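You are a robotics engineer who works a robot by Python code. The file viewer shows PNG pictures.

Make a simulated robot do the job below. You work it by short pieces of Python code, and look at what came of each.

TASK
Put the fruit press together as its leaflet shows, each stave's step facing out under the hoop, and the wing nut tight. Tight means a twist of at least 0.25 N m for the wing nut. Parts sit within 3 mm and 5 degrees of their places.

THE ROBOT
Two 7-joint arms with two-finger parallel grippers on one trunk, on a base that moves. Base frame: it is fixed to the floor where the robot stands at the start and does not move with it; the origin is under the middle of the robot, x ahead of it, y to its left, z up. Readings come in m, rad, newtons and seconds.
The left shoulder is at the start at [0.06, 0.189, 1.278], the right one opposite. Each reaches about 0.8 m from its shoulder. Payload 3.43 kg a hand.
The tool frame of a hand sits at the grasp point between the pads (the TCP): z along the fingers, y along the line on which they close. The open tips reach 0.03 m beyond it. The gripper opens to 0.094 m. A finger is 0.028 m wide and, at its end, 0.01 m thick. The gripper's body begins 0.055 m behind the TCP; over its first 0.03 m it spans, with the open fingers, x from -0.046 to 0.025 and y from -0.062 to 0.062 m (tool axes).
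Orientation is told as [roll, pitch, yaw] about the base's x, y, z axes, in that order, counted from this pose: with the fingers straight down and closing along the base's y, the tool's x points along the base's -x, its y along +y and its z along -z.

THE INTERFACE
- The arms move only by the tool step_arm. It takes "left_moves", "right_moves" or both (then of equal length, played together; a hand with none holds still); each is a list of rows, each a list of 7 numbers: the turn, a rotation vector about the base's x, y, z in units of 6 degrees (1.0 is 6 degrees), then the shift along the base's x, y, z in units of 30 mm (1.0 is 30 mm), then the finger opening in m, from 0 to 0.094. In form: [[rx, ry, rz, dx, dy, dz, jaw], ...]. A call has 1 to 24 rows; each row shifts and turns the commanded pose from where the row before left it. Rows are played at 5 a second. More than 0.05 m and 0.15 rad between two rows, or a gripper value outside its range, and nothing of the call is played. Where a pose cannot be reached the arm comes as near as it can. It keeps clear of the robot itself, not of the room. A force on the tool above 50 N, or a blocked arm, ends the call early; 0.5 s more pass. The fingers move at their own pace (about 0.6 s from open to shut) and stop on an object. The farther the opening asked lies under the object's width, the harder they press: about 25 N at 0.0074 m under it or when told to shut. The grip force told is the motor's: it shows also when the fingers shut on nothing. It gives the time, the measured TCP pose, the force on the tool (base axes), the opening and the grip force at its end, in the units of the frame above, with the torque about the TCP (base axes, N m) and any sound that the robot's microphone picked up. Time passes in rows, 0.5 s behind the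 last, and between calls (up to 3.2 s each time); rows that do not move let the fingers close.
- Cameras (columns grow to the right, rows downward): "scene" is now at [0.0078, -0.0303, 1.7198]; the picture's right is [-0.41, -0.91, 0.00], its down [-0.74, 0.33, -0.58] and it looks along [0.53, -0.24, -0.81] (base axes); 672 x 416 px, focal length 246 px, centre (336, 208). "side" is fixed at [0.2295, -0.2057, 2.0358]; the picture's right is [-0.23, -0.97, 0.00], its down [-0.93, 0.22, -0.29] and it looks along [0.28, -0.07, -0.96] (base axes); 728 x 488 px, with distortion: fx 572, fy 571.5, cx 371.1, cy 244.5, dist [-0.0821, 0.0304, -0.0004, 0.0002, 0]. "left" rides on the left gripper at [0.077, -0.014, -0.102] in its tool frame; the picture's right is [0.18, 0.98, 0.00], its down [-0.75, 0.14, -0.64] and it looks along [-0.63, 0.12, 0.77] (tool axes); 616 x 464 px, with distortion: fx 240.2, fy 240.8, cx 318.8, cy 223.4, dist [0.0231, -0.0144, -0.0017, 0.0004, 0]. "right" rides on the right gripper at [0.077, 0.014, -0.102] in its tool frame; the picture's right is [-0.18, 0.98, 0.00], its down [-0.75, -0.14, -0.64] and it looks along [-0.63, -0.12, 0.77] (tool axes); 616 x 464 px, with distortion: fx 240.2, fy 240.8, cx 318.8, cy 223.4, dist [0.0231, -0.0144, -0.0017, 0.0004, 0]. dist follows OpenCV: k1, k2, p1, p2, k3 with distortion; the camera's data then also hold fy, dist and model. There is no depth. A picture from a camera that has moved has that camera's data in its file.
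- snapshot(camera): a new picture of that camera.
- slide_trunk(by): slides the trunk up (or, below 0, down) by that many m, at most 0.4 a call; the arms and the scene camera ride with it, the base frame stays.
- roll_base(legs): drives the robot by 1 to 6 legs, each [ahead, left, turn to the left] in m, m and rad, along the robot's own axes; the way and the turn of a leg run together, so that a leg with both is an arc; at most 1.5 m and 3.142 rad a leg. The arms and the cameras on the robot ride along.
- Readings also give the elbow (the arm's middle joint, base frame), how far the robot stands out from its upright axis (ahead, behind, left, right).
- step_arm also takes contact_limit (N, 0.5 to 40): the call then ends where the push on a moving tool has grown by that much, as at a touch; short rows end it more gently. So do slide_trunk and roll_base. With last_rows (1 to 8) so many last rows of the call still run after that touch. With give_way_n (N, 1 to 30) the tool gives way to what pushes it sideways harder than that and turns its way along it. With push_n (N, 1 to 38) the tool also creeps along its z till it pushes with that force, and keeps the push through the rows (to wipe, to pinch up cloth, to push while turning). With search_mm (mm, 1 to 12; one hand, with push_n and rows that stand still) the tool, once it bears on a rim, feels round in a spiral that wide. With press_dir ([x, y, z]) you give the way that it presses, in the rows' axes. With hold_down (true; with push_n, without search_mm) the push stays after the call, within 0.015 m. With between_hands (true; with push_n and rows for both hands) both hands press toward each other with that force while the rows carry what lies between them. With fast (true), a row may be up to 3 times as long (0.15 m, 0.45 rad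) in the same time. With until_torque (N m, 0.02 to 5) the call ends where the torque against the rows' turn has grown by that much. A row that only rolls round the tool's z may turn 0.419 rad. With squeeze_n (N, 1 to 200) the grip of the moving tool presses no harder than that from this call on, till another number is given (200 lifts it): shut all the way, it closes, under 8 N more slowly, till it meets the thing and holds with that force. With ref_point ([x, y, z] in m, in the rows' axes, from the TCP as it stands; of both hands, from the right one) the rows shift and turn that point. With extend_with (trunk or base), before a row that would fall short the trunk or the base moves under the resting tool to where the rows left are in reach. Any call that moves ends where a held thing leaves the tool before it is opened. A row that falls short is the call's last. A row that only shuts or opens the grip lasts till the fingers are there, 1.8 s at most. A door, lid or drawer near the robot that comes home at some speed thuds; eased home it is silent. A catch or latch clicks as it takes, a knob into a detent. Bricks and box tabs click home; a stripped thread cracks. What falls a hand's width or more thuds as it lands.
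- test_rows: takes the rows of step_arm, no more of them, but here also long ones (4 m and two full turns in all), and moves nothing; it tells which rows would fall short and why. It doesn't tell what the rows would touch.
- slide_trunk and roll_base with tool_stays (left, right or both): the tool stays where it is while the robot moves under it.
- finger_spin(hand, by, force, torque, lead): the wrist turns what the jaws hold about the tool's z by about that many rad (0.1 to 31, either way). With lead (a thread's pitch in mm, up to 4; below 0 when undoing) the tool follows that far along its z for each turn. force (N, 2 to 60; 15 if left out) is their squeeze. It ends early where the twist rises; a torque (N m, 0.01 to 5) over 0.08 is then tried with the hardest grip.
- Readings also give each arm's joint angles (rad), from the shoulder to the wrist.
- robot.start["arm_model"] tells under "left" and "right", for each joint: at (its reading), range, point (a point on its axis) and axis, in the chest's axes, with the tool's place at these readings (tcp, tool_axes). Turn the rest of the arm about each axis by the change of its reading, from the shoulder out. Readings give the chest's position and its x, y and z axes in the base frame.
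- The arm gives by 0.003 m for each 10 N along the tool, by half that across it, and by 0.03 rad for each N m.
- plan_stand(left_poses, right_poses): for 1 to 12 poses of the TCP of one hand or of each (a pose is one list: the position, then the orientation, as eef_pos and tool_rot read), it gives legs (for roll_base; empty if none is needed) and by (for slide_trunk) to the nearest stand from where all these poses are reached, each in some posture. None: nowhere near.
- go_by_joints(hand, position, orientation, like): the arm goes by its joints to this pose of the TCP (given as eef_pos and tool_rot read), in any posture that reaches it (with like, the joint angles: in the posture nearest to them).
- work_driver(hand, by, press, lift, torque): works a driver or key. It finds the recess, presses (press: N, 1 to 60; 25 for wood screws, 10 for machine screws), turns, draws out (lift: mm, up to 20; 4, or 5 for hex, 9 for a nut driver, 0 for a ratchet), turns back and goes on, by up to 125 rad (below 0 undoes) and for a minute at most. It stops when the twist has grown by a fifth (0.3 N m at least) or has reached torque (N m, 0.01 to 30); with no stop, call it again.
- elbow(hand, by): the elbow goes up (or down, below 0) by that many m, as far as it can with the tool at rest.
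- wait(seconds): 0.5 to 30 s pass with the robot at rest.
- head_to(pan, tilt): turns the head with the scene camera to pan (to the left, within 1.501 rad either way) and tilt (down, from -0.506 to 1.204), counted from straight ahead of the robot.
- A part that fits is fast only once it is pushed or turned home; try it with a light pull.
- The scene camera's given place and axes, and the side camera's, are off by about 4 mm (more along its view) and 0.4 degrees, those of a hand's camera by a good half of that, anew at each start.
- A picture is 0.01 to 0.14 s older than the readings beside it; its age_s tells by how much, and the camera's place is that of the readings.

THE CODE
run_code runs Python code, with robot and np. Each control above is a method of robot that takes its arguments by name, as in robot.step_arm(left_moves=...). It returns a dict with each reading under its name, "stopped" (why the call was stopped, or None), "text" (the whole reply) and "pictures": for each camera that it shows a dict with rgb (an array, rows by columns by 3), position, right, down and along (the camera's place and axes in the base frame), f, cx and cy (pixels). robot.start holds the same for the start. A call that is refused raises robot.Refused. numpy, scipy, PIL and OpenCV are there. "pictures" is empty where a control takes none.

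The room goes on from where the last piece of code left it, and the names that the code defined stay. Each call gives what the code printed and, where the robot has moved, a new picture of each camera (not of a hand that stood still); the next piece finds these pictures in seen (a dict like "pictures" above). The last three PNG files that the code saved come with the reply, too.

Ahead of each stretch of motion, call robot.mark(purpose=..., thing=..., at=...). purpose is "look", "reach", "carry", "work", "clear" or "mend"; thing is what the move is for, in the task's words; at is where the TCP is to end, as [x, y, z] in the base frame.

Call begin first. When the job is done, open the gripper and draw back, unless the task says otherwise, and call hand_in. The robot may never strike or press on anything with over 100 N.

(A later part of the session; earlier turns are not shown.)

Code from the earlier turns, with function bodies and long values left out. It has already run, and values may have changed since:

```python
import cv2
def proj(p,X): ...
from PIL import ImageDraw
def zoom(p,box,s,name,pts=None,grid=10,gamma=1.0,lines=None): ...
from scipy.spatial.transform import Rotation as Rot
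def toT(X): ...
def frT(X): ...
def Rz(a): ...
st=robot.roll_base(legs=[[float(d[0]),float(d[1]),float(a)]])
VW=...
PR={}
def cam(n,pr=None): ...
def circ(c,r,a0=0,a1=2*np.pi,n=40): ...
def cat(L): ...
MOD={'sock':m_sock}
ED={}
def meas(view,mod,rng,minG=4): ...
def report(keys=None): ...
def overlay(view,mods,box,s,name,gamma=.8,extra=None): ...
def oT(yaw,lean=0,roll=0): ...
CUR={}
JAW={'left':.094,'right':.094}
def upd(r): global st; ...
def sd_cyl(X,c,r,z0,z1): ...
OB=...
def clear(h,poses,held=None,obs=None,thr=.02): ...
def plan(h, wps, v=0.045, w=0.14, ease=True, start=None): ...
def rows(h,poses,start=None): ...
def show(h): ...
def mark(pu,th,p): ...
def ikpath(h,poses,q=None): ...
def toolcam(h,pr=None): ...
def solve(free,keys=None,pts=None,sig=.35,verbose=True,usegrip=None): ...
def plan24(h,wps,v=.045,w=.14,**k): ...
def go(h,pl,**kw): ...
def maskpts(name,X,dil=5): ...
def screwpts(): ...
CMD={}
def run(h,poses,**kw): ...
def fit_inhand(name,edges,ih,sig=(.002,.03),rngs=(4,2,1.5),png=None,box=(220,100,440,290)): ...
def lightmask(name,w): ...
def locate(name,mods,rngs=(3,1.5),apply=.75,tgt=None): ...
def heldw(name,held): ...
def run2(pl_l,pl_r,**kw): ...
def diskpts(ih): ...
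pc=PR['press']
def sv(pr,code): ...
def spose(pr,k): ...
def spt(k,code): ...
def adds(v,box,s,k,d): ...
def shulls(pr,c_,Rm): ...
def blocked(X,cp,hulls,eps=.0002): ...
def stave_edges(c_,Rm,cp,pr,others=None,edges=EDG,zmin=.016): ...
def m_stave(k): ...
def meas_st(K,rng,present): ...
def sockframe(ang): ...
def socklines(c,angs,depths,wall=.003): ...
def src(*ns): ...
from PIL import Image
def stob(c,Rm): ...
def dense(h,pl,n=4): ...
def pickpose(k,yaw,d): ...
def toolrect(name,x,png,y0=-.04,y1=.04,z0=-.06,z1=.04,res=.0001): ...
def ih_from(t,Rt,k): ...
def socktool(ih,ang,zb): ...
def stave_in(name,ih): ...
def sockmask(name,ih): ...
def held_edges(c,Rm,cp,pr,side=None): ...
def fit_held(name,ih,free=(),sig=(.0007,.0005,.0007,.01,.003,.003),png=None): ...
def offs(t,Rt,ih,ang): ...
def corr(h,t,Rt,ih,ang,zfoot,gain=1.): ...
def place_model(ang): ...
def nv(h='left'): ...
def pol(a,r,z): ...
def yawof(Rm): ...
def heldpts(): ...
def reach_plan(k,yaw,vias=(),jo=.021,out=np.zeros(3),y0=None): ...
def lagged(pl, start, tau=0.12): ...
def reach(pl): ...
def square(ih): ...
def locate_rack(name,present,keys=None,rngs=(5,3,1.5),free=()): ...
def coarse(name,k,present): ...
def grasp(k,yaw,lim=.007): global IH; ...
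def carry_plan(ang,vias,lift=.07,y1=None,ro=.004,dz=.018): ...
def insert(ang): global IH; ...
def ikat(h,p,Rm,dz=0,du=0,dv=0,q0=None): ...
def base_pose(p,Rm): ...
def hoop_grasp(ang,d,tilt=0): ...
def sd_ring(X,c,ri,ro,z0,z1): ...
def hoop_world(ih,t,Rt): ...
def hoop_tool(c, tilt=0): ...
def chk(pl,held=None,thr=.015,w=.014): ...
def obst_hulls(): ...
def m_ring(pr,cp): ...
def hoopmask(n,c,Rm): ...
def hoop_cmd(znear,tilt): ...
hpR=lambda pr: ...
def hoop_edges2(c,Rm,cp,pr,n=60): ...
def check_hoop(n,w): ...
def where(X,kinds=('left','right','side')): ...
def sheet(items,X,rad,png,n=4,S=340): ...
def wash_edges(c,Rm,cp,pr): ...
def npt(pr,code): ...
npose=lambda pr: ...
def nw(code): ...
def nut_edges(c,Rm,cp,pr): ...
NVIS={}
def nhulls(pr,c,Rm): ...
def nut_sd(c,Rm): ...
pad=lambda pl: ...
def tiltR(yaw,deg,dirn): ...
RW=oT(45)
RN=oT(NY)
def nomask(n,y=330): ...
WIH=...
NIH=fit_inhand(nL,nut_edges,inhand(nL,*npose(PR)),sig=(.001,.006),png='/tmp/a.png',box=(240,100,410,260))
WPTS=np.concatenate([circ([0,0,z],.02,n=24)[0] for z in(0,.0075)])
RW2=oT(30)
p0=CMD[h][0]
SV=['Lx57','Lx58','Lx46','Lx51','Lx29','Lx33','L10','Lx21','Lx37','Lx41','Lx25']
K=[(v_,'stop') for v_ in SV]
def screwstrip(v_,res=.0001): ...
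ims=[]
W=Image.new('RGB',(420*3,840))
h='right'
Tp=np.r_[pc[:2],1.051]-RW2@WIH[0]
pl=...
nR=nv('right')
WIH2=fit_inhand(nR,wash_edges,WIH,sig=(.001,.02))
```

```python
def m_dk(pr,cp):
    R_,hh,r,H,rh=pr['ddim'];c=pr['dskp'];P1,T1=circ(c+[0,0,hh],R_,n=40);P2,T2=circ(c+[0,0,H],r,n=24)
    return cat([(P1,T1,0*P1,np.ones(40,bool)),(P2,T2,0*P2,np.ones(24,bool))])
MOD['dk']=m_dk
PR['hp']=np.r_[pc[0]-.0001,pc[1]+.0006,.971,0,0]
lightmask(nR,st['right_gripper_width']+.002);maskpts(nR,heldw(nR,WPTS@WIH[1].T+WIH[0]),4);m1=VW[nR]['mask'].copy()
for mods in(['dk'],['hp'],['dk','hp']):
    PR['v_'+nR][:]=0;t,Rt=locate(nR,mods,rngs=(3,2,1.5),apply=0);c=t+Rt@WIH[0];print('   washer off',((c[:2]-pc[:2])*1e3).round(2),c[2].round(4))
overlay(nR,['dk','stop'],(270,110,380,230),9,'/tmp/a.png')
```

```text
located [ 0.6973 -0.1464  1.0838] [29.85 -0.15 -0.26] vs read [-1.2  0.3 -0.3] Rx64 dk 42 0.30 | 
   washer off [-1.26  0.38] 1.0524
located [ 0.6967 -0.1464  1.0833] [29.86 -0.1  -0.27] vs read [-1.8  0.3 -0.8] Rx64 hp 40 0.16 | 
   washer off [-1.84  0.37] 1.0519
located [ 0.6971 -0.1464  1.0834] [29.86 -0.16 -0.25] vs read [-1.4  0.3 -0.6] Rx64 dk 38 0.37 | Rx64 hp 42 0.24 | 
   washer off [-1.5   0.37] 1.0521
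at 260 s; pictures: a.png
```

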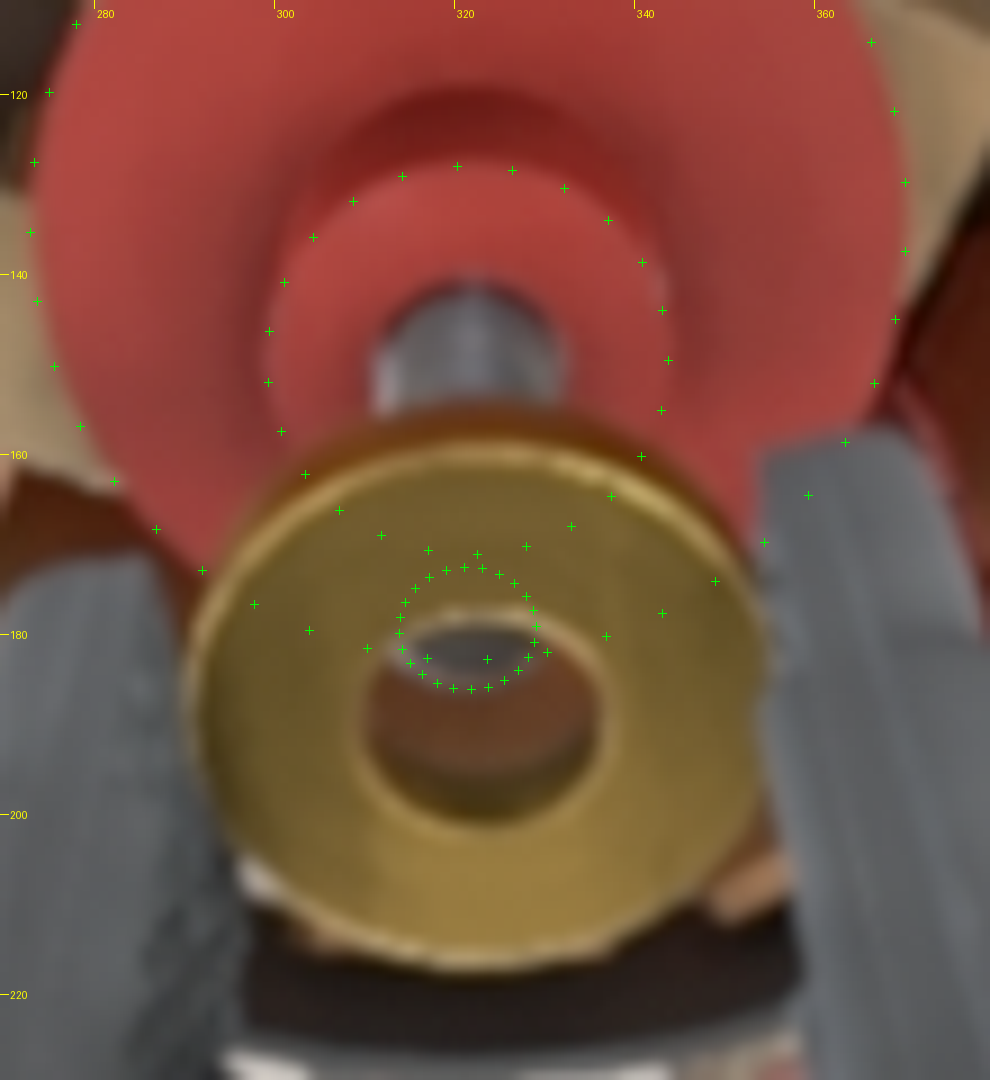

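```python
h='right';c=t+Rt@WIH[0];p,Rc=CMD[h];G=p+np.r_[pc[:2]-c[:2]-[.0002,0],0];zb=lambda z:G+[0,0,z-c[2]]
mark('carry','washer',zb(.9984))
r=run(h,[(zb(z),Rc,0) for z in[1.0485]+list(np.arange(1.044,.995,-.0048))],contact_limit=6)
if CMD[h] is None:CMD[h]=(np.r_[G[:2],CUR[h][0][2]],Rc)
nR=nv('right');lightmask(nR,st['right_gripper_width']+.002);maskpts(nR,heldw(nR,WPTS@WIH[1].T+WIH[0]),4);maskpts(nR,screwpts()[56:],4)
t,Rt=locate(nR,['dk','hp'],rngs=(3,2,1.5),apply=0);c=t+Rt@WIH[0];print('   washer off',((c[:2]-pc[:2])*1e3).round(2),c[2].round(4))
zoom(VW[nR],(240,90,410,260),6,'/tmp/a.png',gamma=.8)
```

```text
right t 263.2 p [ 0.6998 -0.1479  1.0314] yaw/lean/roll [29.87 -0.04 -0.28] F [ 0.1  1.  -0.1] M [ 0.02  0.05 -0.02] w 0.0387 g 25.3 q [-0.4   0.72 -0.15  1.98 -0.01  0.6  -0.12]
STOPPED stopped in row 12 (right hand): the force on the tool changed by as much as was asked; the commanded pose now lies on the row's line, as far along as the tool got
["right joints allow a turn about the tool's z of: [3.142, -2.793]", "stopped in row 12 (right hand): the force on the tool changed by as much as was asked; the commanded pose now lies on the row's line, as far along as the tool got"]
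located [ 0.6978 -0.1476  1.0302] [29.85 -0.02 -0.25] vs read [-2.   0.4 -1.1] Rx65 dk 22 0.15 | Rx65 hp 37 0.20 | 
   washer off [-0.71 -0.76] 0.9989
at 263 s; pictures: scene, right, side, a.png
```

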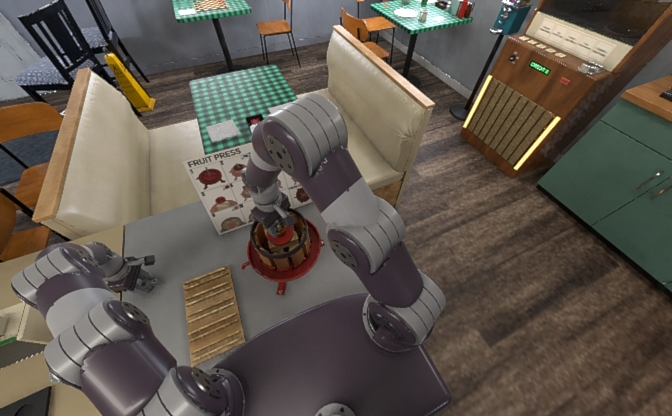

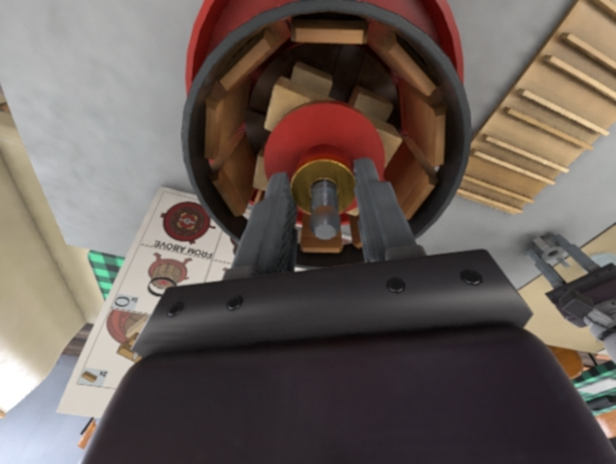

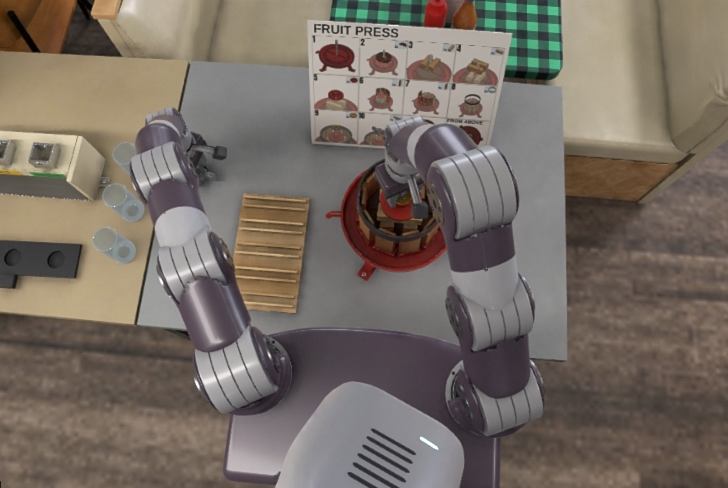

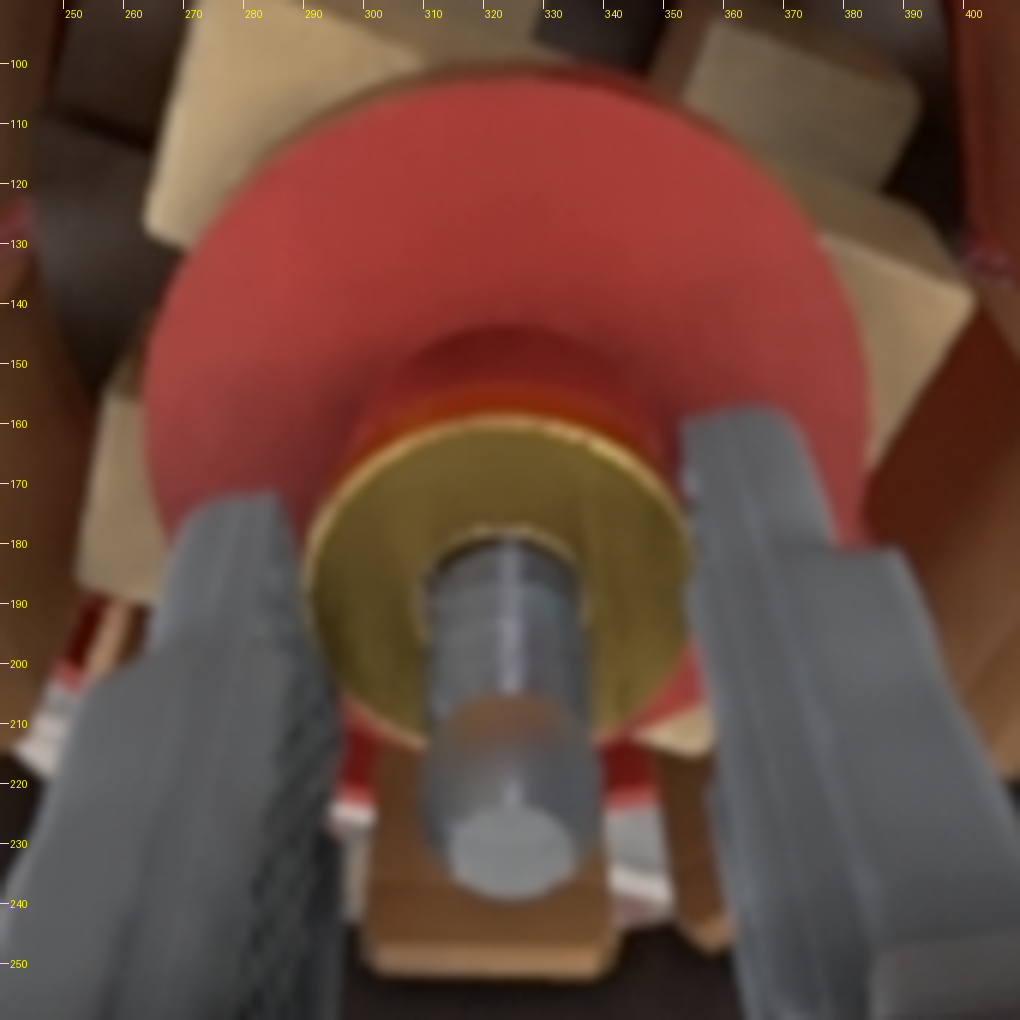

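```python
NPTS=np.concatenate([circ([0,0,z],.018,n=24)[0] for z in(0,.03)]+[np.array([npt(PR,s+a+y) for s in'+-' for a in'rkebf' for y in'+-'])])
OB['wash']=lambda X:sd_cyl(X,pc,.02,.9985,1.0062)
h='right';p0,R0=CMD[h];PK=np.array([.63,-.40,1.09]);RK=oT(62,20);J=JAW[h];JAW[h]=.05
p0=p0+[0,0,.0005]
plR=[(p0+[0,0,.018],R0,.05),(p0+[0,0,.045],R0,.05)]+plan(h,[(p0+[0,0,.072],R0,.05,.025),(PK,RK,.07)],v=.036,w=.12,start=(p0+[0,0,.045],R0));chk(plR,thr=.03);JAW[h]=J
q=toolcam('right');X=(np.array([np.r_[pc[:2],z] for z in(.97,1.006,1.04,1.08)])-PK)@RK;print(proj(q,X).round(0),np.linalg.norm(X[1]-q['position']))
h='left';p0,R0=CMD[h];RN2=oT(131);Tp=np.r_[pc[:2],1.051]-RN2@NIH[0]+np.array([.001,0,.0007])
plL=plan24(h,[(p0+[0,0,.06],RN,0,.04),(np.array([.755,.13,1.04]),oT(100),0,.08),(np.array([.708,-.09,1.122]),oT(128),0,.045),(Tp+[0,0,.018],RN2,0,.014),(Tp,RN2,0)],v=.033,start=CMD[h])
chk(plL,NPTS@NIH[1].T+NIH[0],.04,.036)
n_=max(len(plL),len(plR));print(len(plL),len(plR))
print(robot.test_rows(left_moves=rows('left',pad(plL),CMD['left']),right_moves=rows('right',pad(plR),CMD['right']))['text'])
print(ikpath('right',plR)[-1].round(2),ikpath('left',plL)[-1].round(2))
for a,b in zip(pad(plL),pad(plR)):print(a[0].round(3),b[0].round(3),np.linalg.norm(a[0]-b[0]).round(2))
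```

```text
12 rows; j7 -2.12 -0.12 j6 0.52 0.78 ik 0.0 {('fing', 'screw'): (0.0157, 0.2), ('fing', 'disk'): (0.0066, 0.2), ('fing', 'wash'): (0.0037, 0.2)}
[[377. 228.]
 [382. 248.]
 [386. 269.]
 [392. 296.]] 0.3961688668397952
20 rows; j7 0.82 2.84 j6 0.66 0.89 ik 0.0 {('fing', 'table'): (0.0113, 0.2), ('fing', 'screw'): (0.02, 20.0), ('held', 'table'): (0.0014, 0.2), ('held', 'screw'): (0.0118, 20.0)}
20 12
every row is in reach
[ 0.54  0.38 -0.08  2.28  0.59  0.66 -2.12  0.  ] [-0.54  0.59 -0.    1.71 -0.    0.84  2.84  0.  ]
[0.793 0.323 0.86 ] [ 0.7   -0.147  1.05 ] 0.52
[0.792 0.319 0.892] [ 0.7   -0.147  1.077] 0.51
[0.788 0.299 0.918] [ 0.699 -0.149  1.096] 0.49
[0.783 0.273 0.937] [ 0.691 -0.178  1.102] 0.49
[0.778 0.247 0.956] [ 0.683 -0.209  1.1  ] 0.49
[0.773 0.221 0.975] [ 0.674 -0.241  1.099] 0.49
[0.768 0.195 0.993] [ 0.665 -0.273  1.097] 0.49
[0.762 0.168 1.011] [ 0.656 -0.305  1.095] 0.49
[0.757 0.141 1.028] [ 0.648 -0.336  1.093] 0.49
[0.751 0.112 1.043] [ 0.639 -0.368  1.092] 0.5
[0.745 0.083 1.057] [ 0.633 -0.39   1.091] 0.49
[0.739 0.054 1.068] [ 0.63 -0.4   1.09] 0.47
[0.732 0.024 1.08 ] [ 0.63 -0.4   1.09] 0.44
[ 0.726 -0.006  1.091] [ 0.63 -0.4   1.09] 0.41
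[ 0.719 -0.036  1.102] [ 0.63 -0.4   1.09] 0.37
[ 0.713 -0.067  1.112] [ 0.63 -0.4   1.09] 0.34
[ 0.707 -0.098  1.118] [ 0.63 -0.4   1.09] 0.31
[ 0.702 -0.13   1.113] [ 0.63 -0.4   1.09] 0.28
[ 0.7   -0.147  1.101] [ 0.63 -0.4   1.09] 0.26
[ 0.7   -0.147  1.092] [ 0.63 -0.4   1.09] 0.26
at 263 s; pictures: scene, side
```

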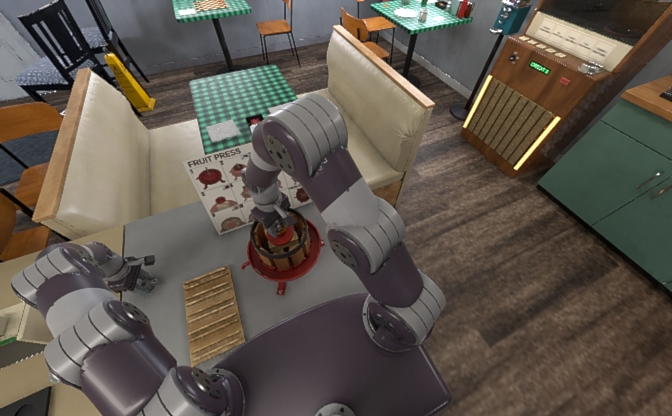

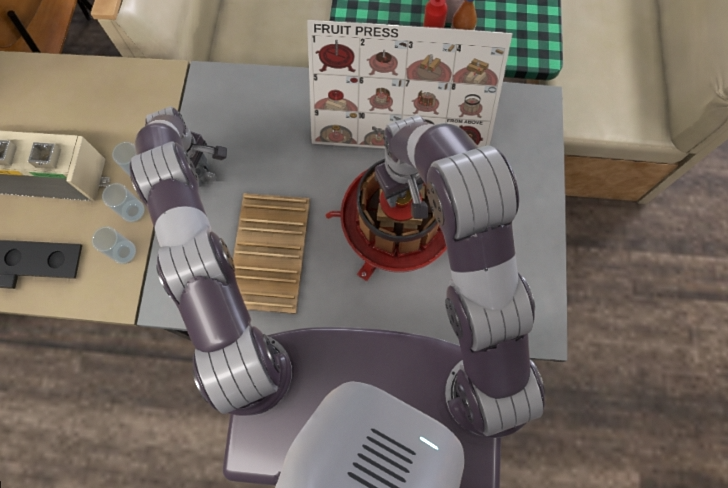

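```python
h='right';p0,R0=CMD[h];PK=np.array([.625,-.40,1.11]);RK=oT(72,27);J=JAW[h];JAW[h]=.05
p0=p0+[0,0,.0005]
plR=[(p0+[0,0,.018],R0,.05),(p0+[0,0,.045],R0,.05)]+plan(h,[(p0+[0,0,.074],R0,.05,.025),(PK,RK,.08)],v=.036,w=.12,start=(p0+[0,0,.045],R0));chk(plR,thr=.03);JAW[h]=J
X=(np.array([np.r_[pc[:2],z] for z in(.97,1.006,1.04,1.08)])-PK)@RK;print(proj(q,X).round(0))
n_=max(len(plL),len(plR))
tx=robot.test_rows(left_moves=rows('left',pad(plL),CMD['left']),right_moves=rows('right',pad(plR),CMD['right']))['text'];print(tx);assert 'every row is in reach' in tx
mark('clear','washer',p0);run('right',[(p0,R0,.05)])
mark('carry','wing nut',plL[-1][0]);r=run2(plL,plR)
h='left';nL=nv('left');nR=nv('right');lightmask(nL,st['left_gripper_width']+.002);VW[nL]['mask'][246:]=1
NVIS.clear();NIH2=fit_inhand(nL,nut_edges,NIH,sig=(.001,.01));print('nut',NIH2[0],np.degrees(NIH2[1][:2,2]),np.degrees(NIH2[1][1,0]))
overlay(nL,['dk','hp','stop'],(170,0,470,280),4,'/tmp/a.png');zoom(VW[nR],(250,150,410,290),6,'/tmp/b.png',gamma=.8)
```

```text
12 rows; j7 -2.33 -0.12 j6 0.57 0.86 ik 0.0 {('fing', 'screw'): (0.0157, 0.2), ('fing', 'disk'): (0.0066, 0.2), ('fing', 'wash'): (0.0037, 0.2)}
[[343. 204.]
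 [346. 223.]
 [349. 242.]
 [352. 266.]]
every row is in reach
right t 263.9 p [ 0.6996 -0.1484  1.0317] yaw/lean/roll [29.97 -0.15 -0.21] F [-0.2 -0.2  0. ] M [0.03 0.02 0.01] w 0.0497 g 0.0 q [-0.4   0.72 -0.15  1.98 -0.01  0.6  -0.11]
["right joints allow a turn about the tool's z of: [3.142, -2.793]"]
  err mm [-0.2 -1.2 -0.2] deg [-0.15  0.03  0.02]
left t 268.9 p [ 0.7008 -0.1463  1.0914] yaw/lean/roll [131.04   0.01   0.18] F [-0.5 -0.2 -3.8] M [0.01 0.01 0.  ] w 0.0358 g 24.8 q [-0.53  0.55  0.07  1.68  0.    0.85  2.82]
["left joints allow a turn about the tool's z of: [5.76, -0.175]", "right joints allow a turn about the tool's z of: [5.236, -0.698]"]
  err mm [ 1.   1.  -0.3] deg [-0.11  0.14  0.04]
right t 268.9 p [ 0.6243 -0.399   1.1098] yaw/lean/roll [72.13 27.03  0.06] F [ 0.8 -0.1  0.4] M [-0.04 -0.02  0.01] w 0.0798 g 0.0 q [ 0.6   0.37 -0.07  2.22  0.61  0.86 -2.33]
["left joints allow a turn about the tool's z of: [5.76, -0.175]", "right joints allow a turn about the tool's z of: [5.236, -0.698]"]
  err mm [-0.7  1.  -0.2] deg [0.05 0.05 0.13]
ih [ 0.     -0.0001 -0.0001  0.0024 -0.0039 -0.0009] +- [0.0003 0.0002 0.0004 0.0062 0.0058 0.0028]
T ih 83 0.24 | 
nut [-0.0001 -0.0001  0.0399] [0.2391 0.2112] 0.21718031825776923
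at 269 s; pictures: scene, right, left, side, a.png, b.png
```

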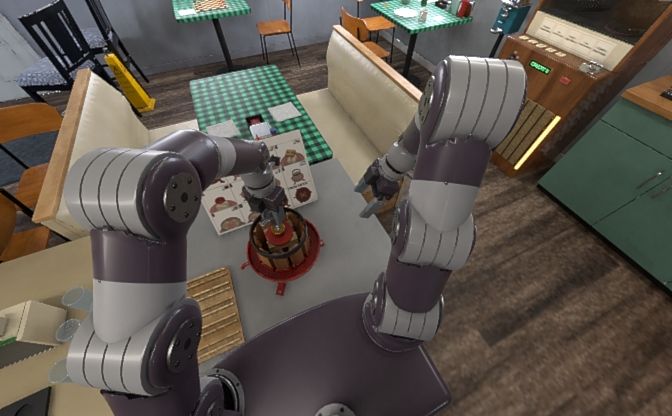

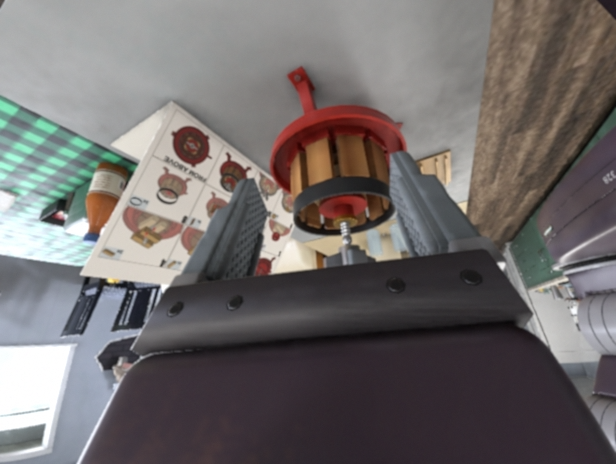

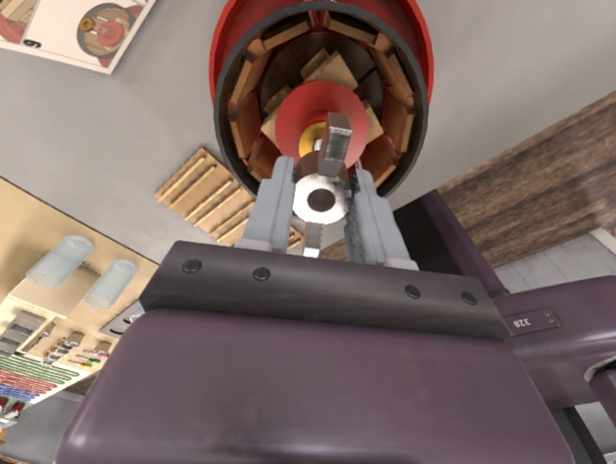

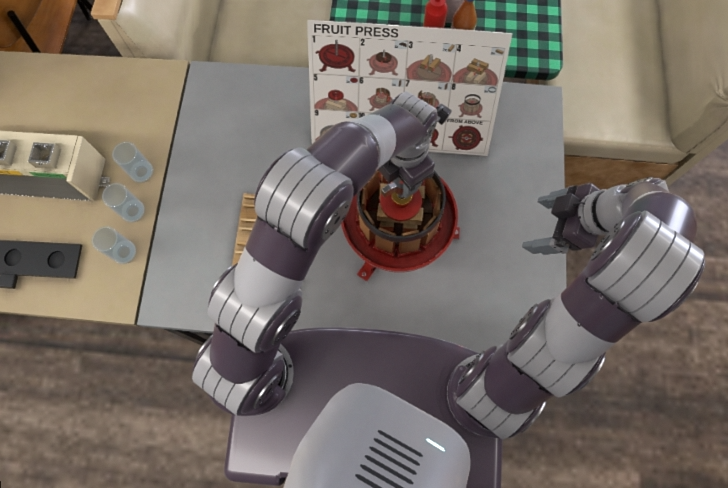

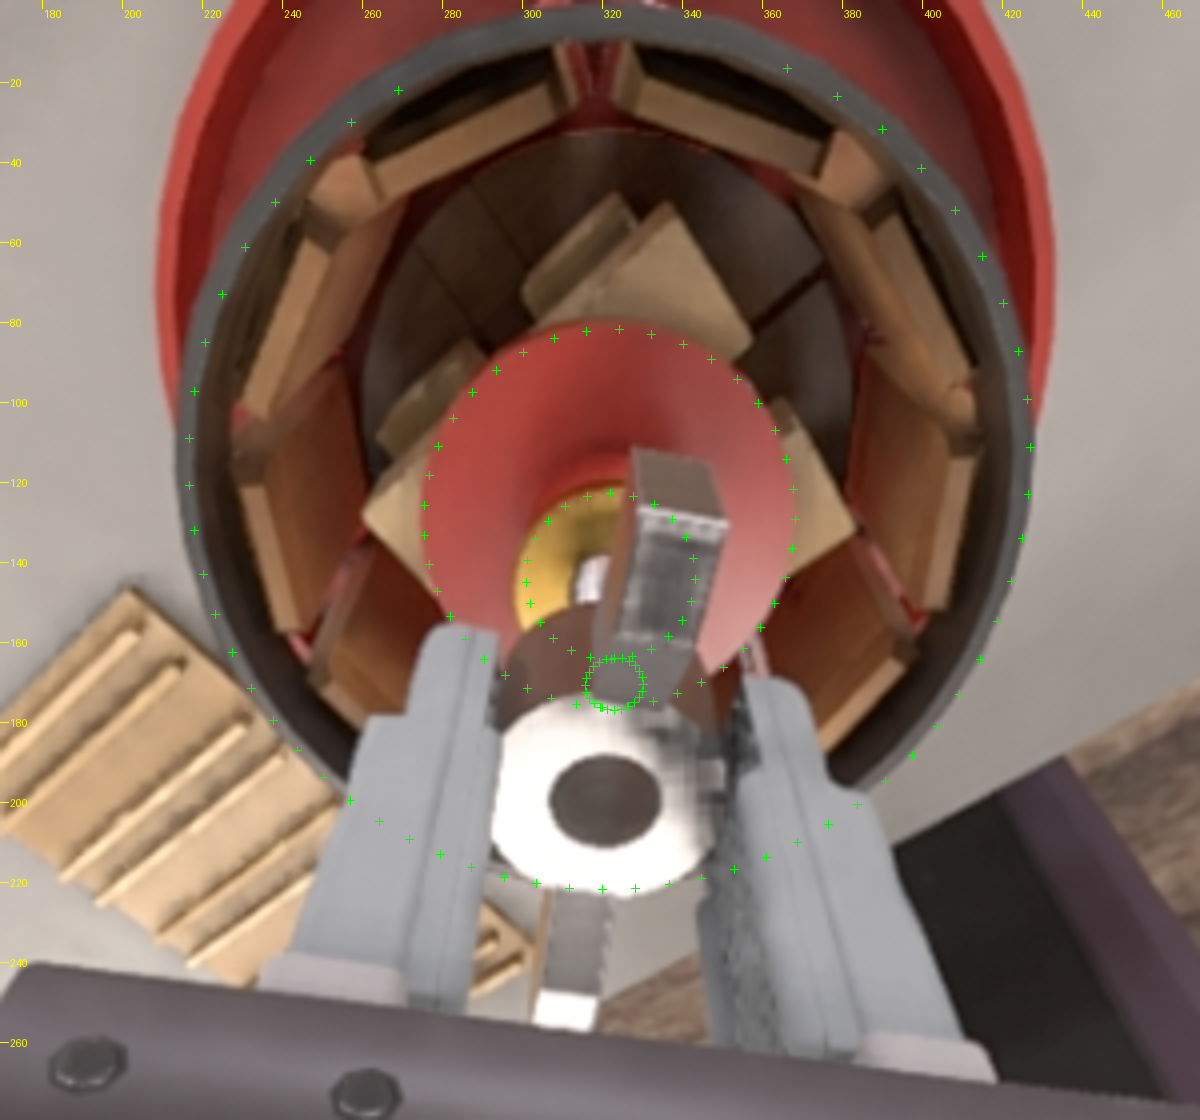

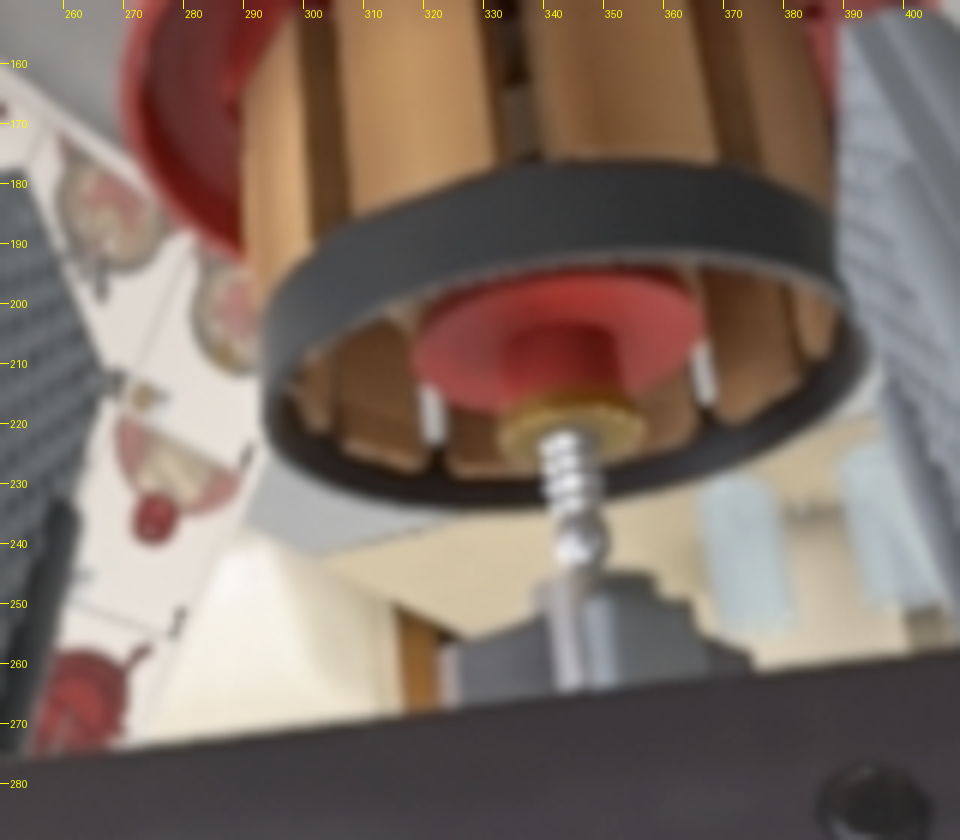

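```python
def m_dk(pr,cp):
    R_,hh,r,H,rh=pr['ddim'];c=pr['dskp'];P1,T1=circ(c+[0,0,hh],R_,n=40)
    return P1,T1,0*P1,np.ones(40,bool)
MOD['dk']=m_dk
def loc_nut(n,ih=None):
    lightmask(n,VW[n]['w']+.002)
    if ih is not None:maskpts(n,heldw(n,NPTS@ih[1].T+ih[0]),4)
    return locate(n,['dk','hp'],rngs=(3,2,1.5),apply=0)
t,Rt=loc_nut(nL,NIH);c=t+Rt@NIH[0];print('   nut off',((c[:2]-pc[:2])*1e3).round(2),c[2].round(4),'tilt',np.degrees((Rt@NIH[1])[:2,2]).round(2))
assert np.linalg.norm(c[:2]-pc[:2])<.004
p,Rc=CMD[h];G=p+np.r_[pc[:2]-c[:2],0];zb=lambda z:G+[0,0,z-c[2]];Rc=RN2
mark('carry','wing nut',zb(1.03))
r=run(h,[(zb(z),Rc,0) for z in[1.0485]+list(np.arange(1.045,1.004,-.004))],contact_limit=7)
if CMD[h] is None:CMD[h]=(np.r_[G[:2],CUR[h][0][2]],Rc)
nL=nv('left');nR=nv('right');t,Rt=loc_nut(nL,NIH);c=t+Rt@NIH[0];print('   nut off',((c[:2]-pc[:2])*1e3).round(2),c[2].round(4),'tilt',np.degrees((Rt@NIH[1])[:2,2]).round(2))
zoom(VW[nL],(240,90,410,260),6,'/tmp/a.png',gamma=.8);zoom(VW[nR],(290,180,400,280),8,'/tmp/b.png',gamma=.8)
```

```text
located [ 0.6994 -0.1457  1.0901] [131.04   0.05   0.29] vs read [-1.4  0.5 -1.3] Lx66 dk 28 0.23 | Lx66 hp 24 0.65 | 
   nut off [0.41 1.41] 1.0501 tilt [0.2 0.1]
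left t 270.7 p [ 0.6998 -0.1474  1.0794] yaw/lean/roll [131.06   0.02   0.08] F [-0.2 -0.9 -2.8] M [ 0.02 -0.09  0.01] w 0.0358 g 25.0 q [-0.54  0.56  0.09  1.68  0.    0.81  2.83]
STOPPED stopped in row 6 (left hand): the force on the tool changed by as much as was asked; the commanded pose now lies on the row's line, as far along as the tool got
["left joints allow a turn about the tool's z of: [5.76, -0.175]", "stopped in row 6 (left hand): the force on the tool changed by as much as was asked; the commanded pose now lies on the row's line, as far along as the tool got"]
located [ 0.698  -0.1473  1.0771] [131.08   0.02   0.13] vs read [-1.8  0.1 -2.3] Lx68 dk 21 0.52 | Lx68 hp 36 0.14 | 
   nut off [-0.86 -0.03] 1.0372 tilt [0.06 0.01]
at 271 s; pictures: scene, left, side, a.png, b.png
```

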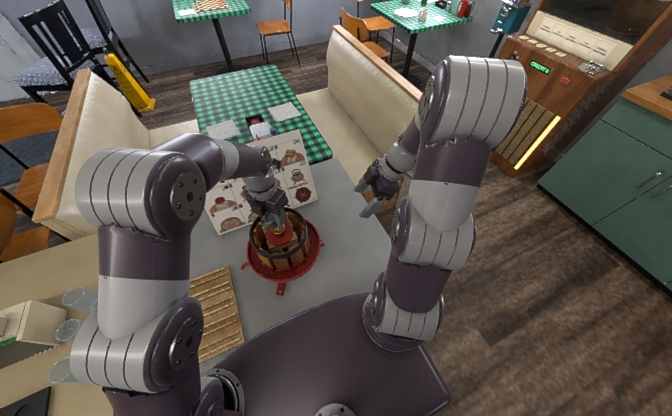

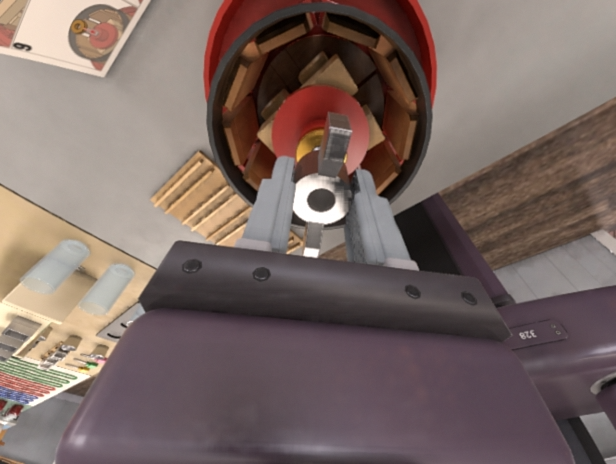

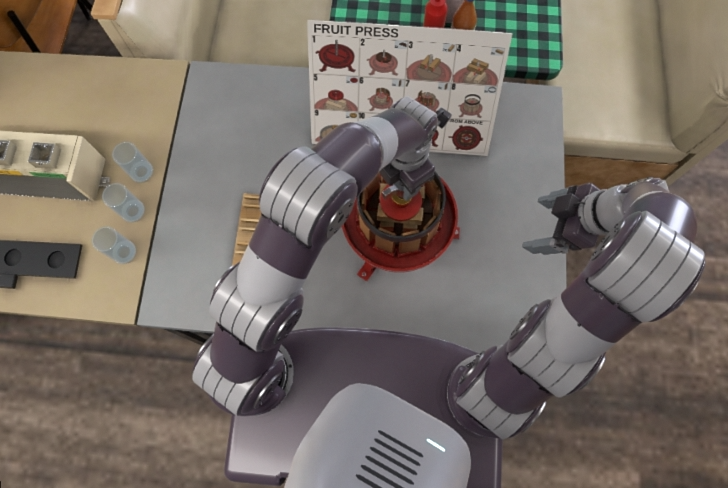

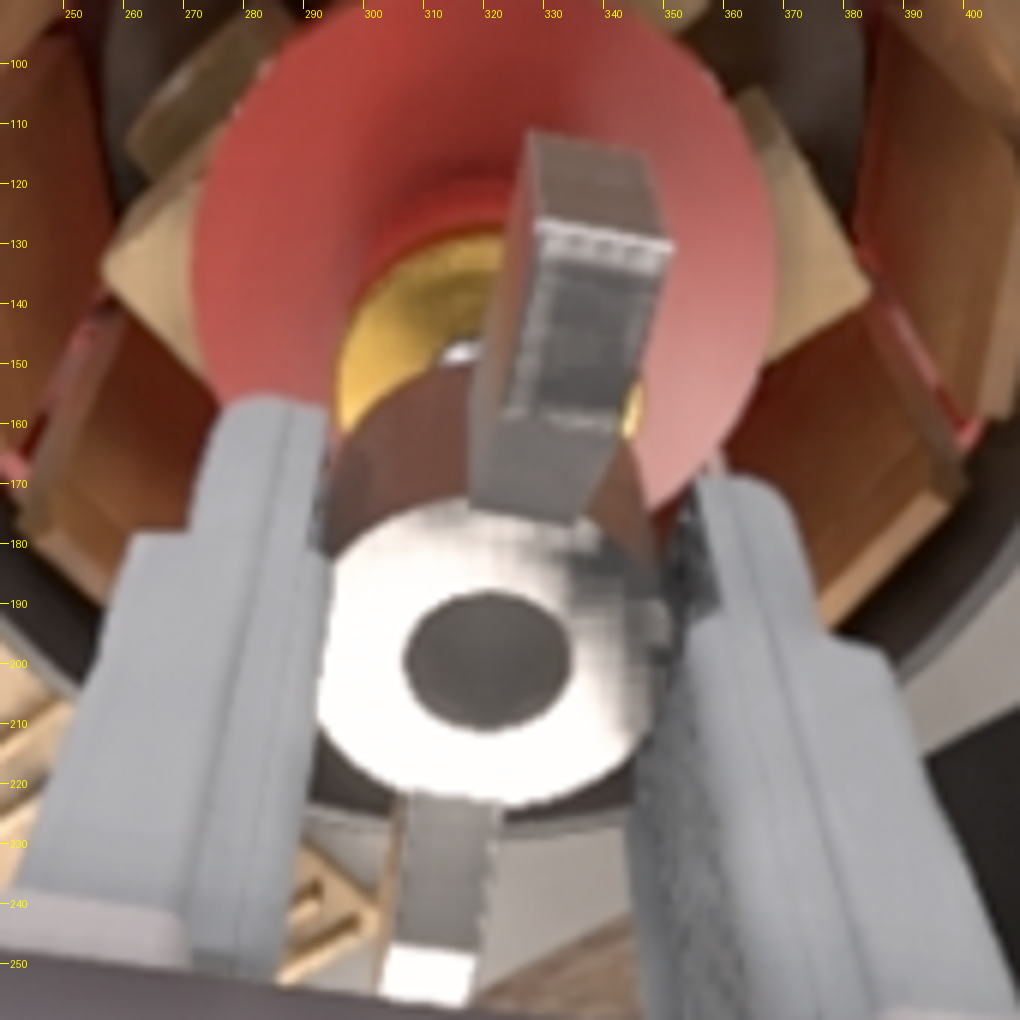

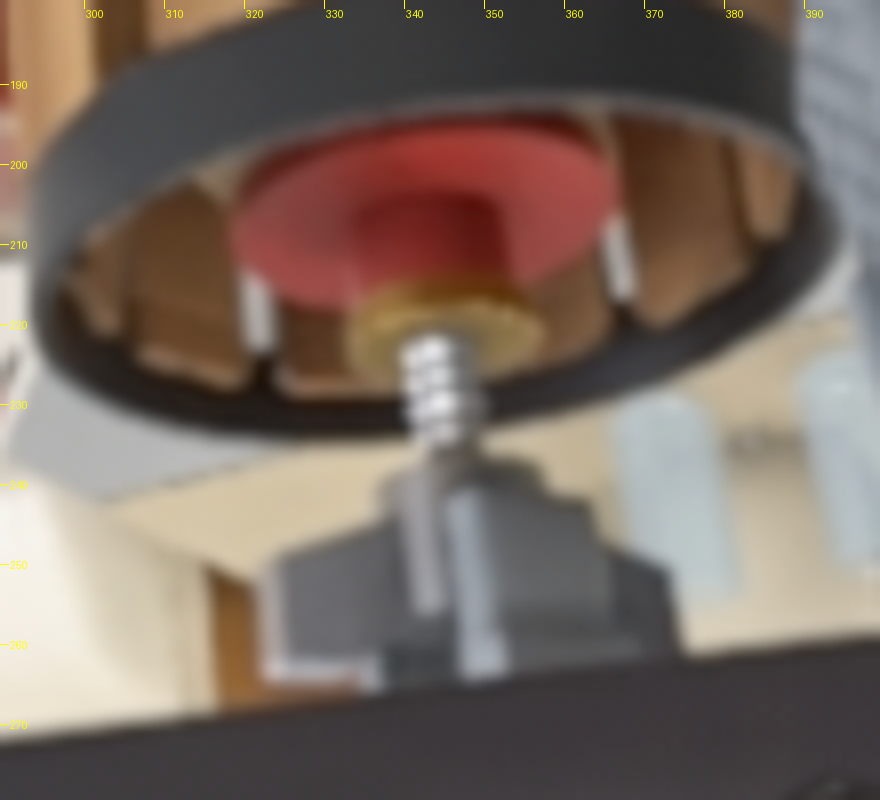

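```python
def roll_rows(total,step,jaw,ease=True):
    N=int(np.ceil(abs(total)/step+(.9 if ease else 0)));wt=np.ones(N)
    if ease and N>3:wt[0]=.6;wt[-1]=.5
    return [[0,0,float(a/np.radians(6)),0,0,0,jaw] for a in wt/wt.sum()*total]
def nutstate(tag=''):
    global nL,nR,t,Rt
    nL=nv('left');t,Rt=loc_nut(nL,NIH);c=t+Rt@NIH[0]
    print(tag,'   nut off',((c[:2]-pc[:2])*1e3).round(2),'z',c[2].round(4),'tilt',np.degrees((Rt@NIH[1])[:2,2]).round(2))
    nR=nv('right');zoom(VW[nR],(290,180,400,280),7,'/tmp/b.png',gamma=.8)
z0=CUR[h][0][2];q0=st['left_joint angles'][6]
mark('work','wing nut',CUR[h][0]-[0,0,.005])
rw=roll_rows(-(q0+2.9),.38,0);print(len(rw),rw[2])
r=robot.step_arm(left_moves=rw,push_n=4,until_torque=.2);upd(r);show(h);CMD[h]=None
print('turned',st['left_joint angles'][6]-q0,'sank mm',(z0-CUR[h][0][2])*1e3)
nutstate()
```

```text
16 [0, 0, -3.621776261273979, 0, 0, 0, 0]
left t 274.3 p [ 0.7003 -0.1478  1.0743] yaw/lean/roll [162.62   0.08   0.03] F [ 2.2  1.6 -1.4] M [-0.01 -0.03  0.02] w 0.0358 g 25.8 q [-0.54  0.53  0.18  1.63  0.    0.8  -2.9 ]
["left joints allow a turn about the tool's z of: [0.0, -5.76]"]
turned -5.731 sank mm 5.1620453132625865
located [ 0.6996 -0.1475  1.0717] [162.62   0.08   0.07] vs read [-0.7  0.2 -2.5] Lx70 dk 23 0.21 | Lx70 hp 26 0.48 | 
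    nut off [ 0.71 -0.38] z 1.0318 tilt [ 0.08 -0.03]
at 274 s; pictures: scene, left, side, b.png
```

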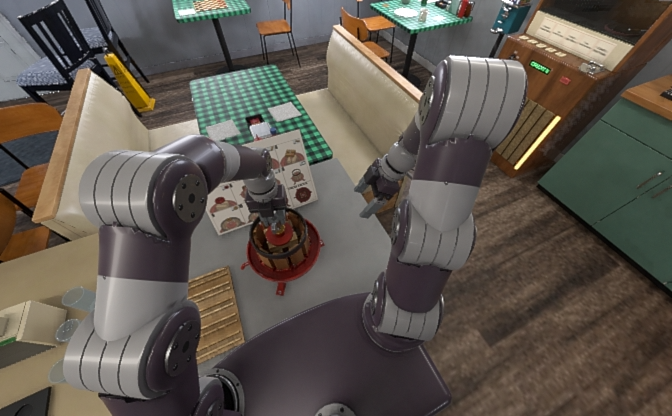

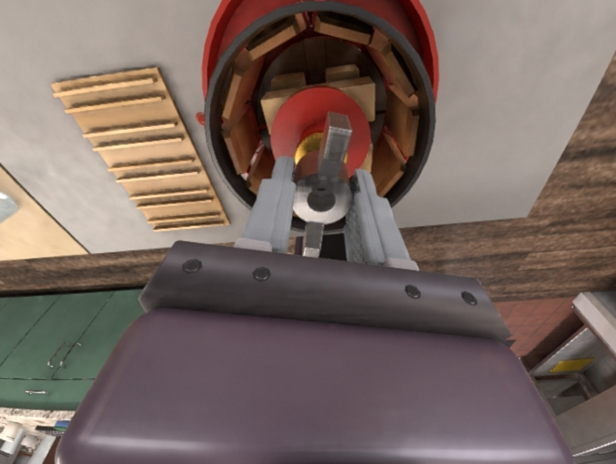

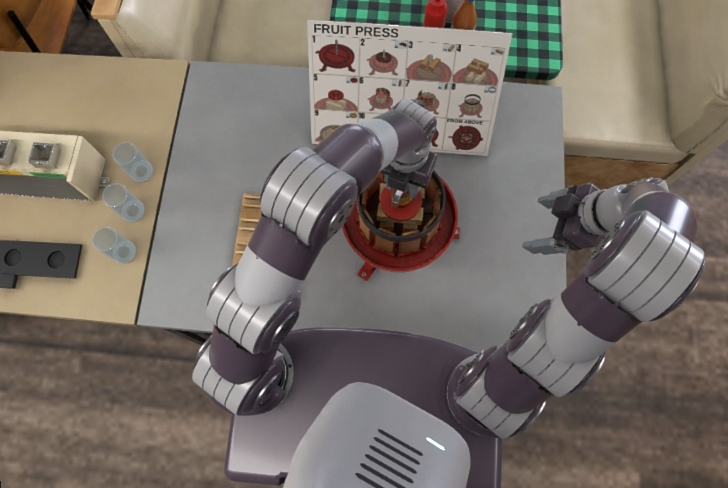

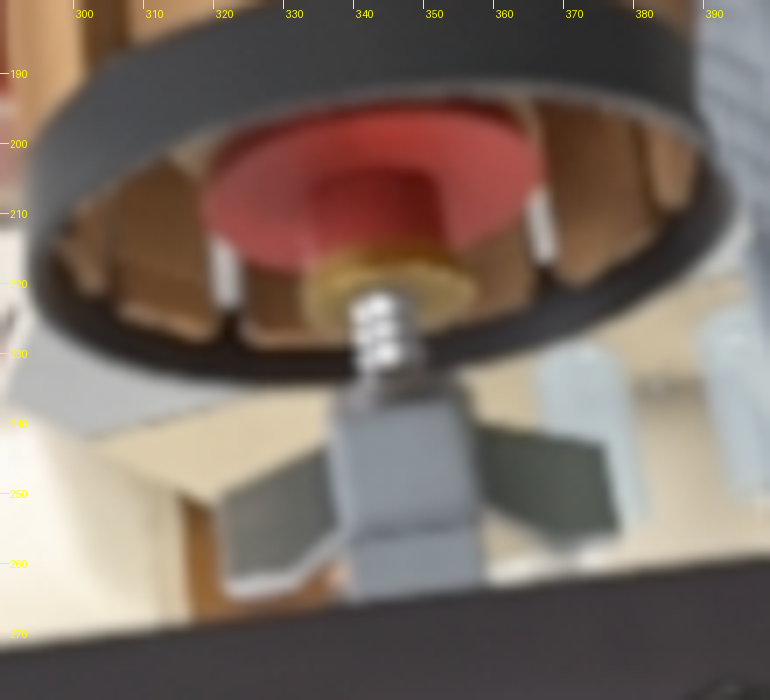

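```python
def back_rows(R_,dxy=(0,0),dz=0,jo=.05,up=.035):
    u=lambda rz,d:[0,0,float(rz/np.radians(6))]+[float(x) for x in frT(np.array(d))/.03]+[jo]
    a=.06;rw=[u(0,[0,0,0]),u(0,[0,0,up*.45]),u(a,[0,0,up*.55])]
    rest=R_-2*a-.14;N=int(np.ceil(rest/.415+.3));wt=np.ones(N);wt[0]=.7
    rw+=[u(x,[0,0,0]) for x in wt/wt.sum()*rest]
    rw+=[u(.14,[dxy[0],dxy[1],-.001]),u(a,[0,0,-up*.4]),u(0,[0,0,-up*.42]),u(0,[0,0,-up*.18+.001+dz])]
    return rw
def to_poses(rw,start):
    p,R_=start;out=[]
    for r_ in rw:
        R_=Rot.from_rotvec(toT(np.array(r_[:3])*np.radians(6))).as_matrix()@R_;p=p+toT(np.array(r_[3:6])*.03);out.append((p,R_,r_[6]))
    return out
def sim_back(R_,o):
    t0=np.r_[pc[:2],1.07];R0=oT(0);f=nut_sd(t0-[0,0,.04],Rz(-o));ps=to_poses(back_rows(R_),(t0,R0))
    return len(ps),clear('left',lagged(ps,(t0,R0),.14),None,{'nut':f},1)[('fing','nut')],clear('left',lagged(ps,(t0,R0),.03),None,{'nut':f},1)[('fing','nut')]
for R_,o in((5.83,0),(4.04,-.45),(5.83,.45),(2.69,.45)):print(R_,o,sim_back(R_,o))
print(np.round(back_rows(5.83),2))
```

```text
5.83 0 (21, (0.0058, 23), (0.006, 29))
4.04 -0.45 (17, (0.006, 41), (0.006, 29))
5.83 0.45 (21, (0.0051, 18), (0.006, 29))
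2.69 0.45 (14, (0.0053, 18), (0.006, 29))
[[ 0.    0.    0.    0.    0.    0.    0.05]
 [ 0.    0.    0.    0.    0.    0.53  0.05]
 [ 0.    0.    0.57  0.    0.    0.64  0.05]
 [ 0.    0.    2.72  0.    0.    0.    0.05]
 [ 0.    0.    3.88  0.    0.    0.    0.05]
 [ 0.    0.    3.88  0.    0.    0.    0.05]
 [ 0.    0.    3.88  0.    0.    0.    0.05]
 [ 0.    0.    3.88  0.    0.    0.    0.05]
 [ 0.    0.    3.88  0.    0.    0.    0.05]
 [ 0.    0.    3.88  0.    0.    0.    0.05]
 [ 0.    0.    3.88  0.    0.    0.    0.05]
 [ 0.    0.    3.88  0.    0.    0.    0.05]
 [ 0.    0.    3.88  0.    0.    0.    0.05]
 [ 0.    0.    3.88  0.    0.    0.    0.05]
 [ 0.    0.    3.88  0.    0.    0.    0.05]
 [ 0.    0.    3.88  0.    0.    0.    0.05]
 [ 0.    0.    3.88  0.    0.    0.    0.05]
 [ 0.    0.    1.34  0.    0.   -0.03  0.05]
 [ 0.    0.    0.57  0.    0.   -0.47  0.05]
 [ 0.    0.    0.    0.    0.   -0.49  0.05]
 [ 0.    0.    0.    0.    0.   -0.18  0.05]]
at 274 s; pictures: none, as the robot has not moved
```

```python
OFF=[0.];TURN=[5.731];ZN=[]
def back(R_,dxy=(0,0),dz=0):
    rw=back_rows(R_,dxy,dz);tx=robot.test_rows(left_moves=rw)['text'];assert 'every row is in reach' in tx,tx
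    mark('reach','wing nut',CUR[h][0])
    r=robot.step_arm(left_moves=rw);upd(r);show(h);JAW[h]=.05;CMD[h]=None;assert not r['stopped']
    OFF[0]=(OFF[0]+R_+np.pi/2)%np.pi-np.pi/2
def seenut(png='/tmp/a.png'):
    global NIH,nL
    nL=nv('left');lightmask(nL,st['left_gripper_width']+.001);VW[nL]['mask'][246:]=1
    ih=(np.array([0,0,.04]),Rz(OFF[0])@NIH0[1]);NVIS.clear()
    ih=fit_inhand(nL,nut_edges,ih,sig=(.0015,.012),rngs=(4,2.5,1.5),png=png,box=(240,100,410,260))
    o=np.arctan2(*(ih[1]@NIH0[1].T)[[1,0],0]);print('nut in tool mm',(ih[0]*1e3).round(2),'tilt',np.degrees(ih[1][:2,2]).round(2),'offset',round(o,3),'expected',round(OFF[0],3));NIH=ih;return ih
NIH0=(NIH[0].copy(),NIH[1].copy())
back(5.83);ih=seenut()
```

```text
left t 279.2 p [ 0.6992 -0.1483  1.0719] yaw/lean/roll [136.82   0.21  -0.01] F [-1.  -0.3 -0.4] M [0.   0.02 0.  ] w 0.05 g 0.1 q [-0.54  0.5   0.25  1.58 -0.    0.82  2.93]
["left joints allow a turn about the tool's z of: [5.934, 0.0]"]
ih [ 0.0003 -0.0008 -0.0015 -0.0056 -0.0008  0.0019] +- [0.0003 0.0002 0.0004 0.0069 0.0058 0.0029]
T ih 90 0.26 | 
nut in tool mm [ 0.33 -0.81 38.46] tilt [ 0.09 -0.27] offset -0.451 expected -0.453
at 279 s; pictures: scene, left, side, a.png
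```

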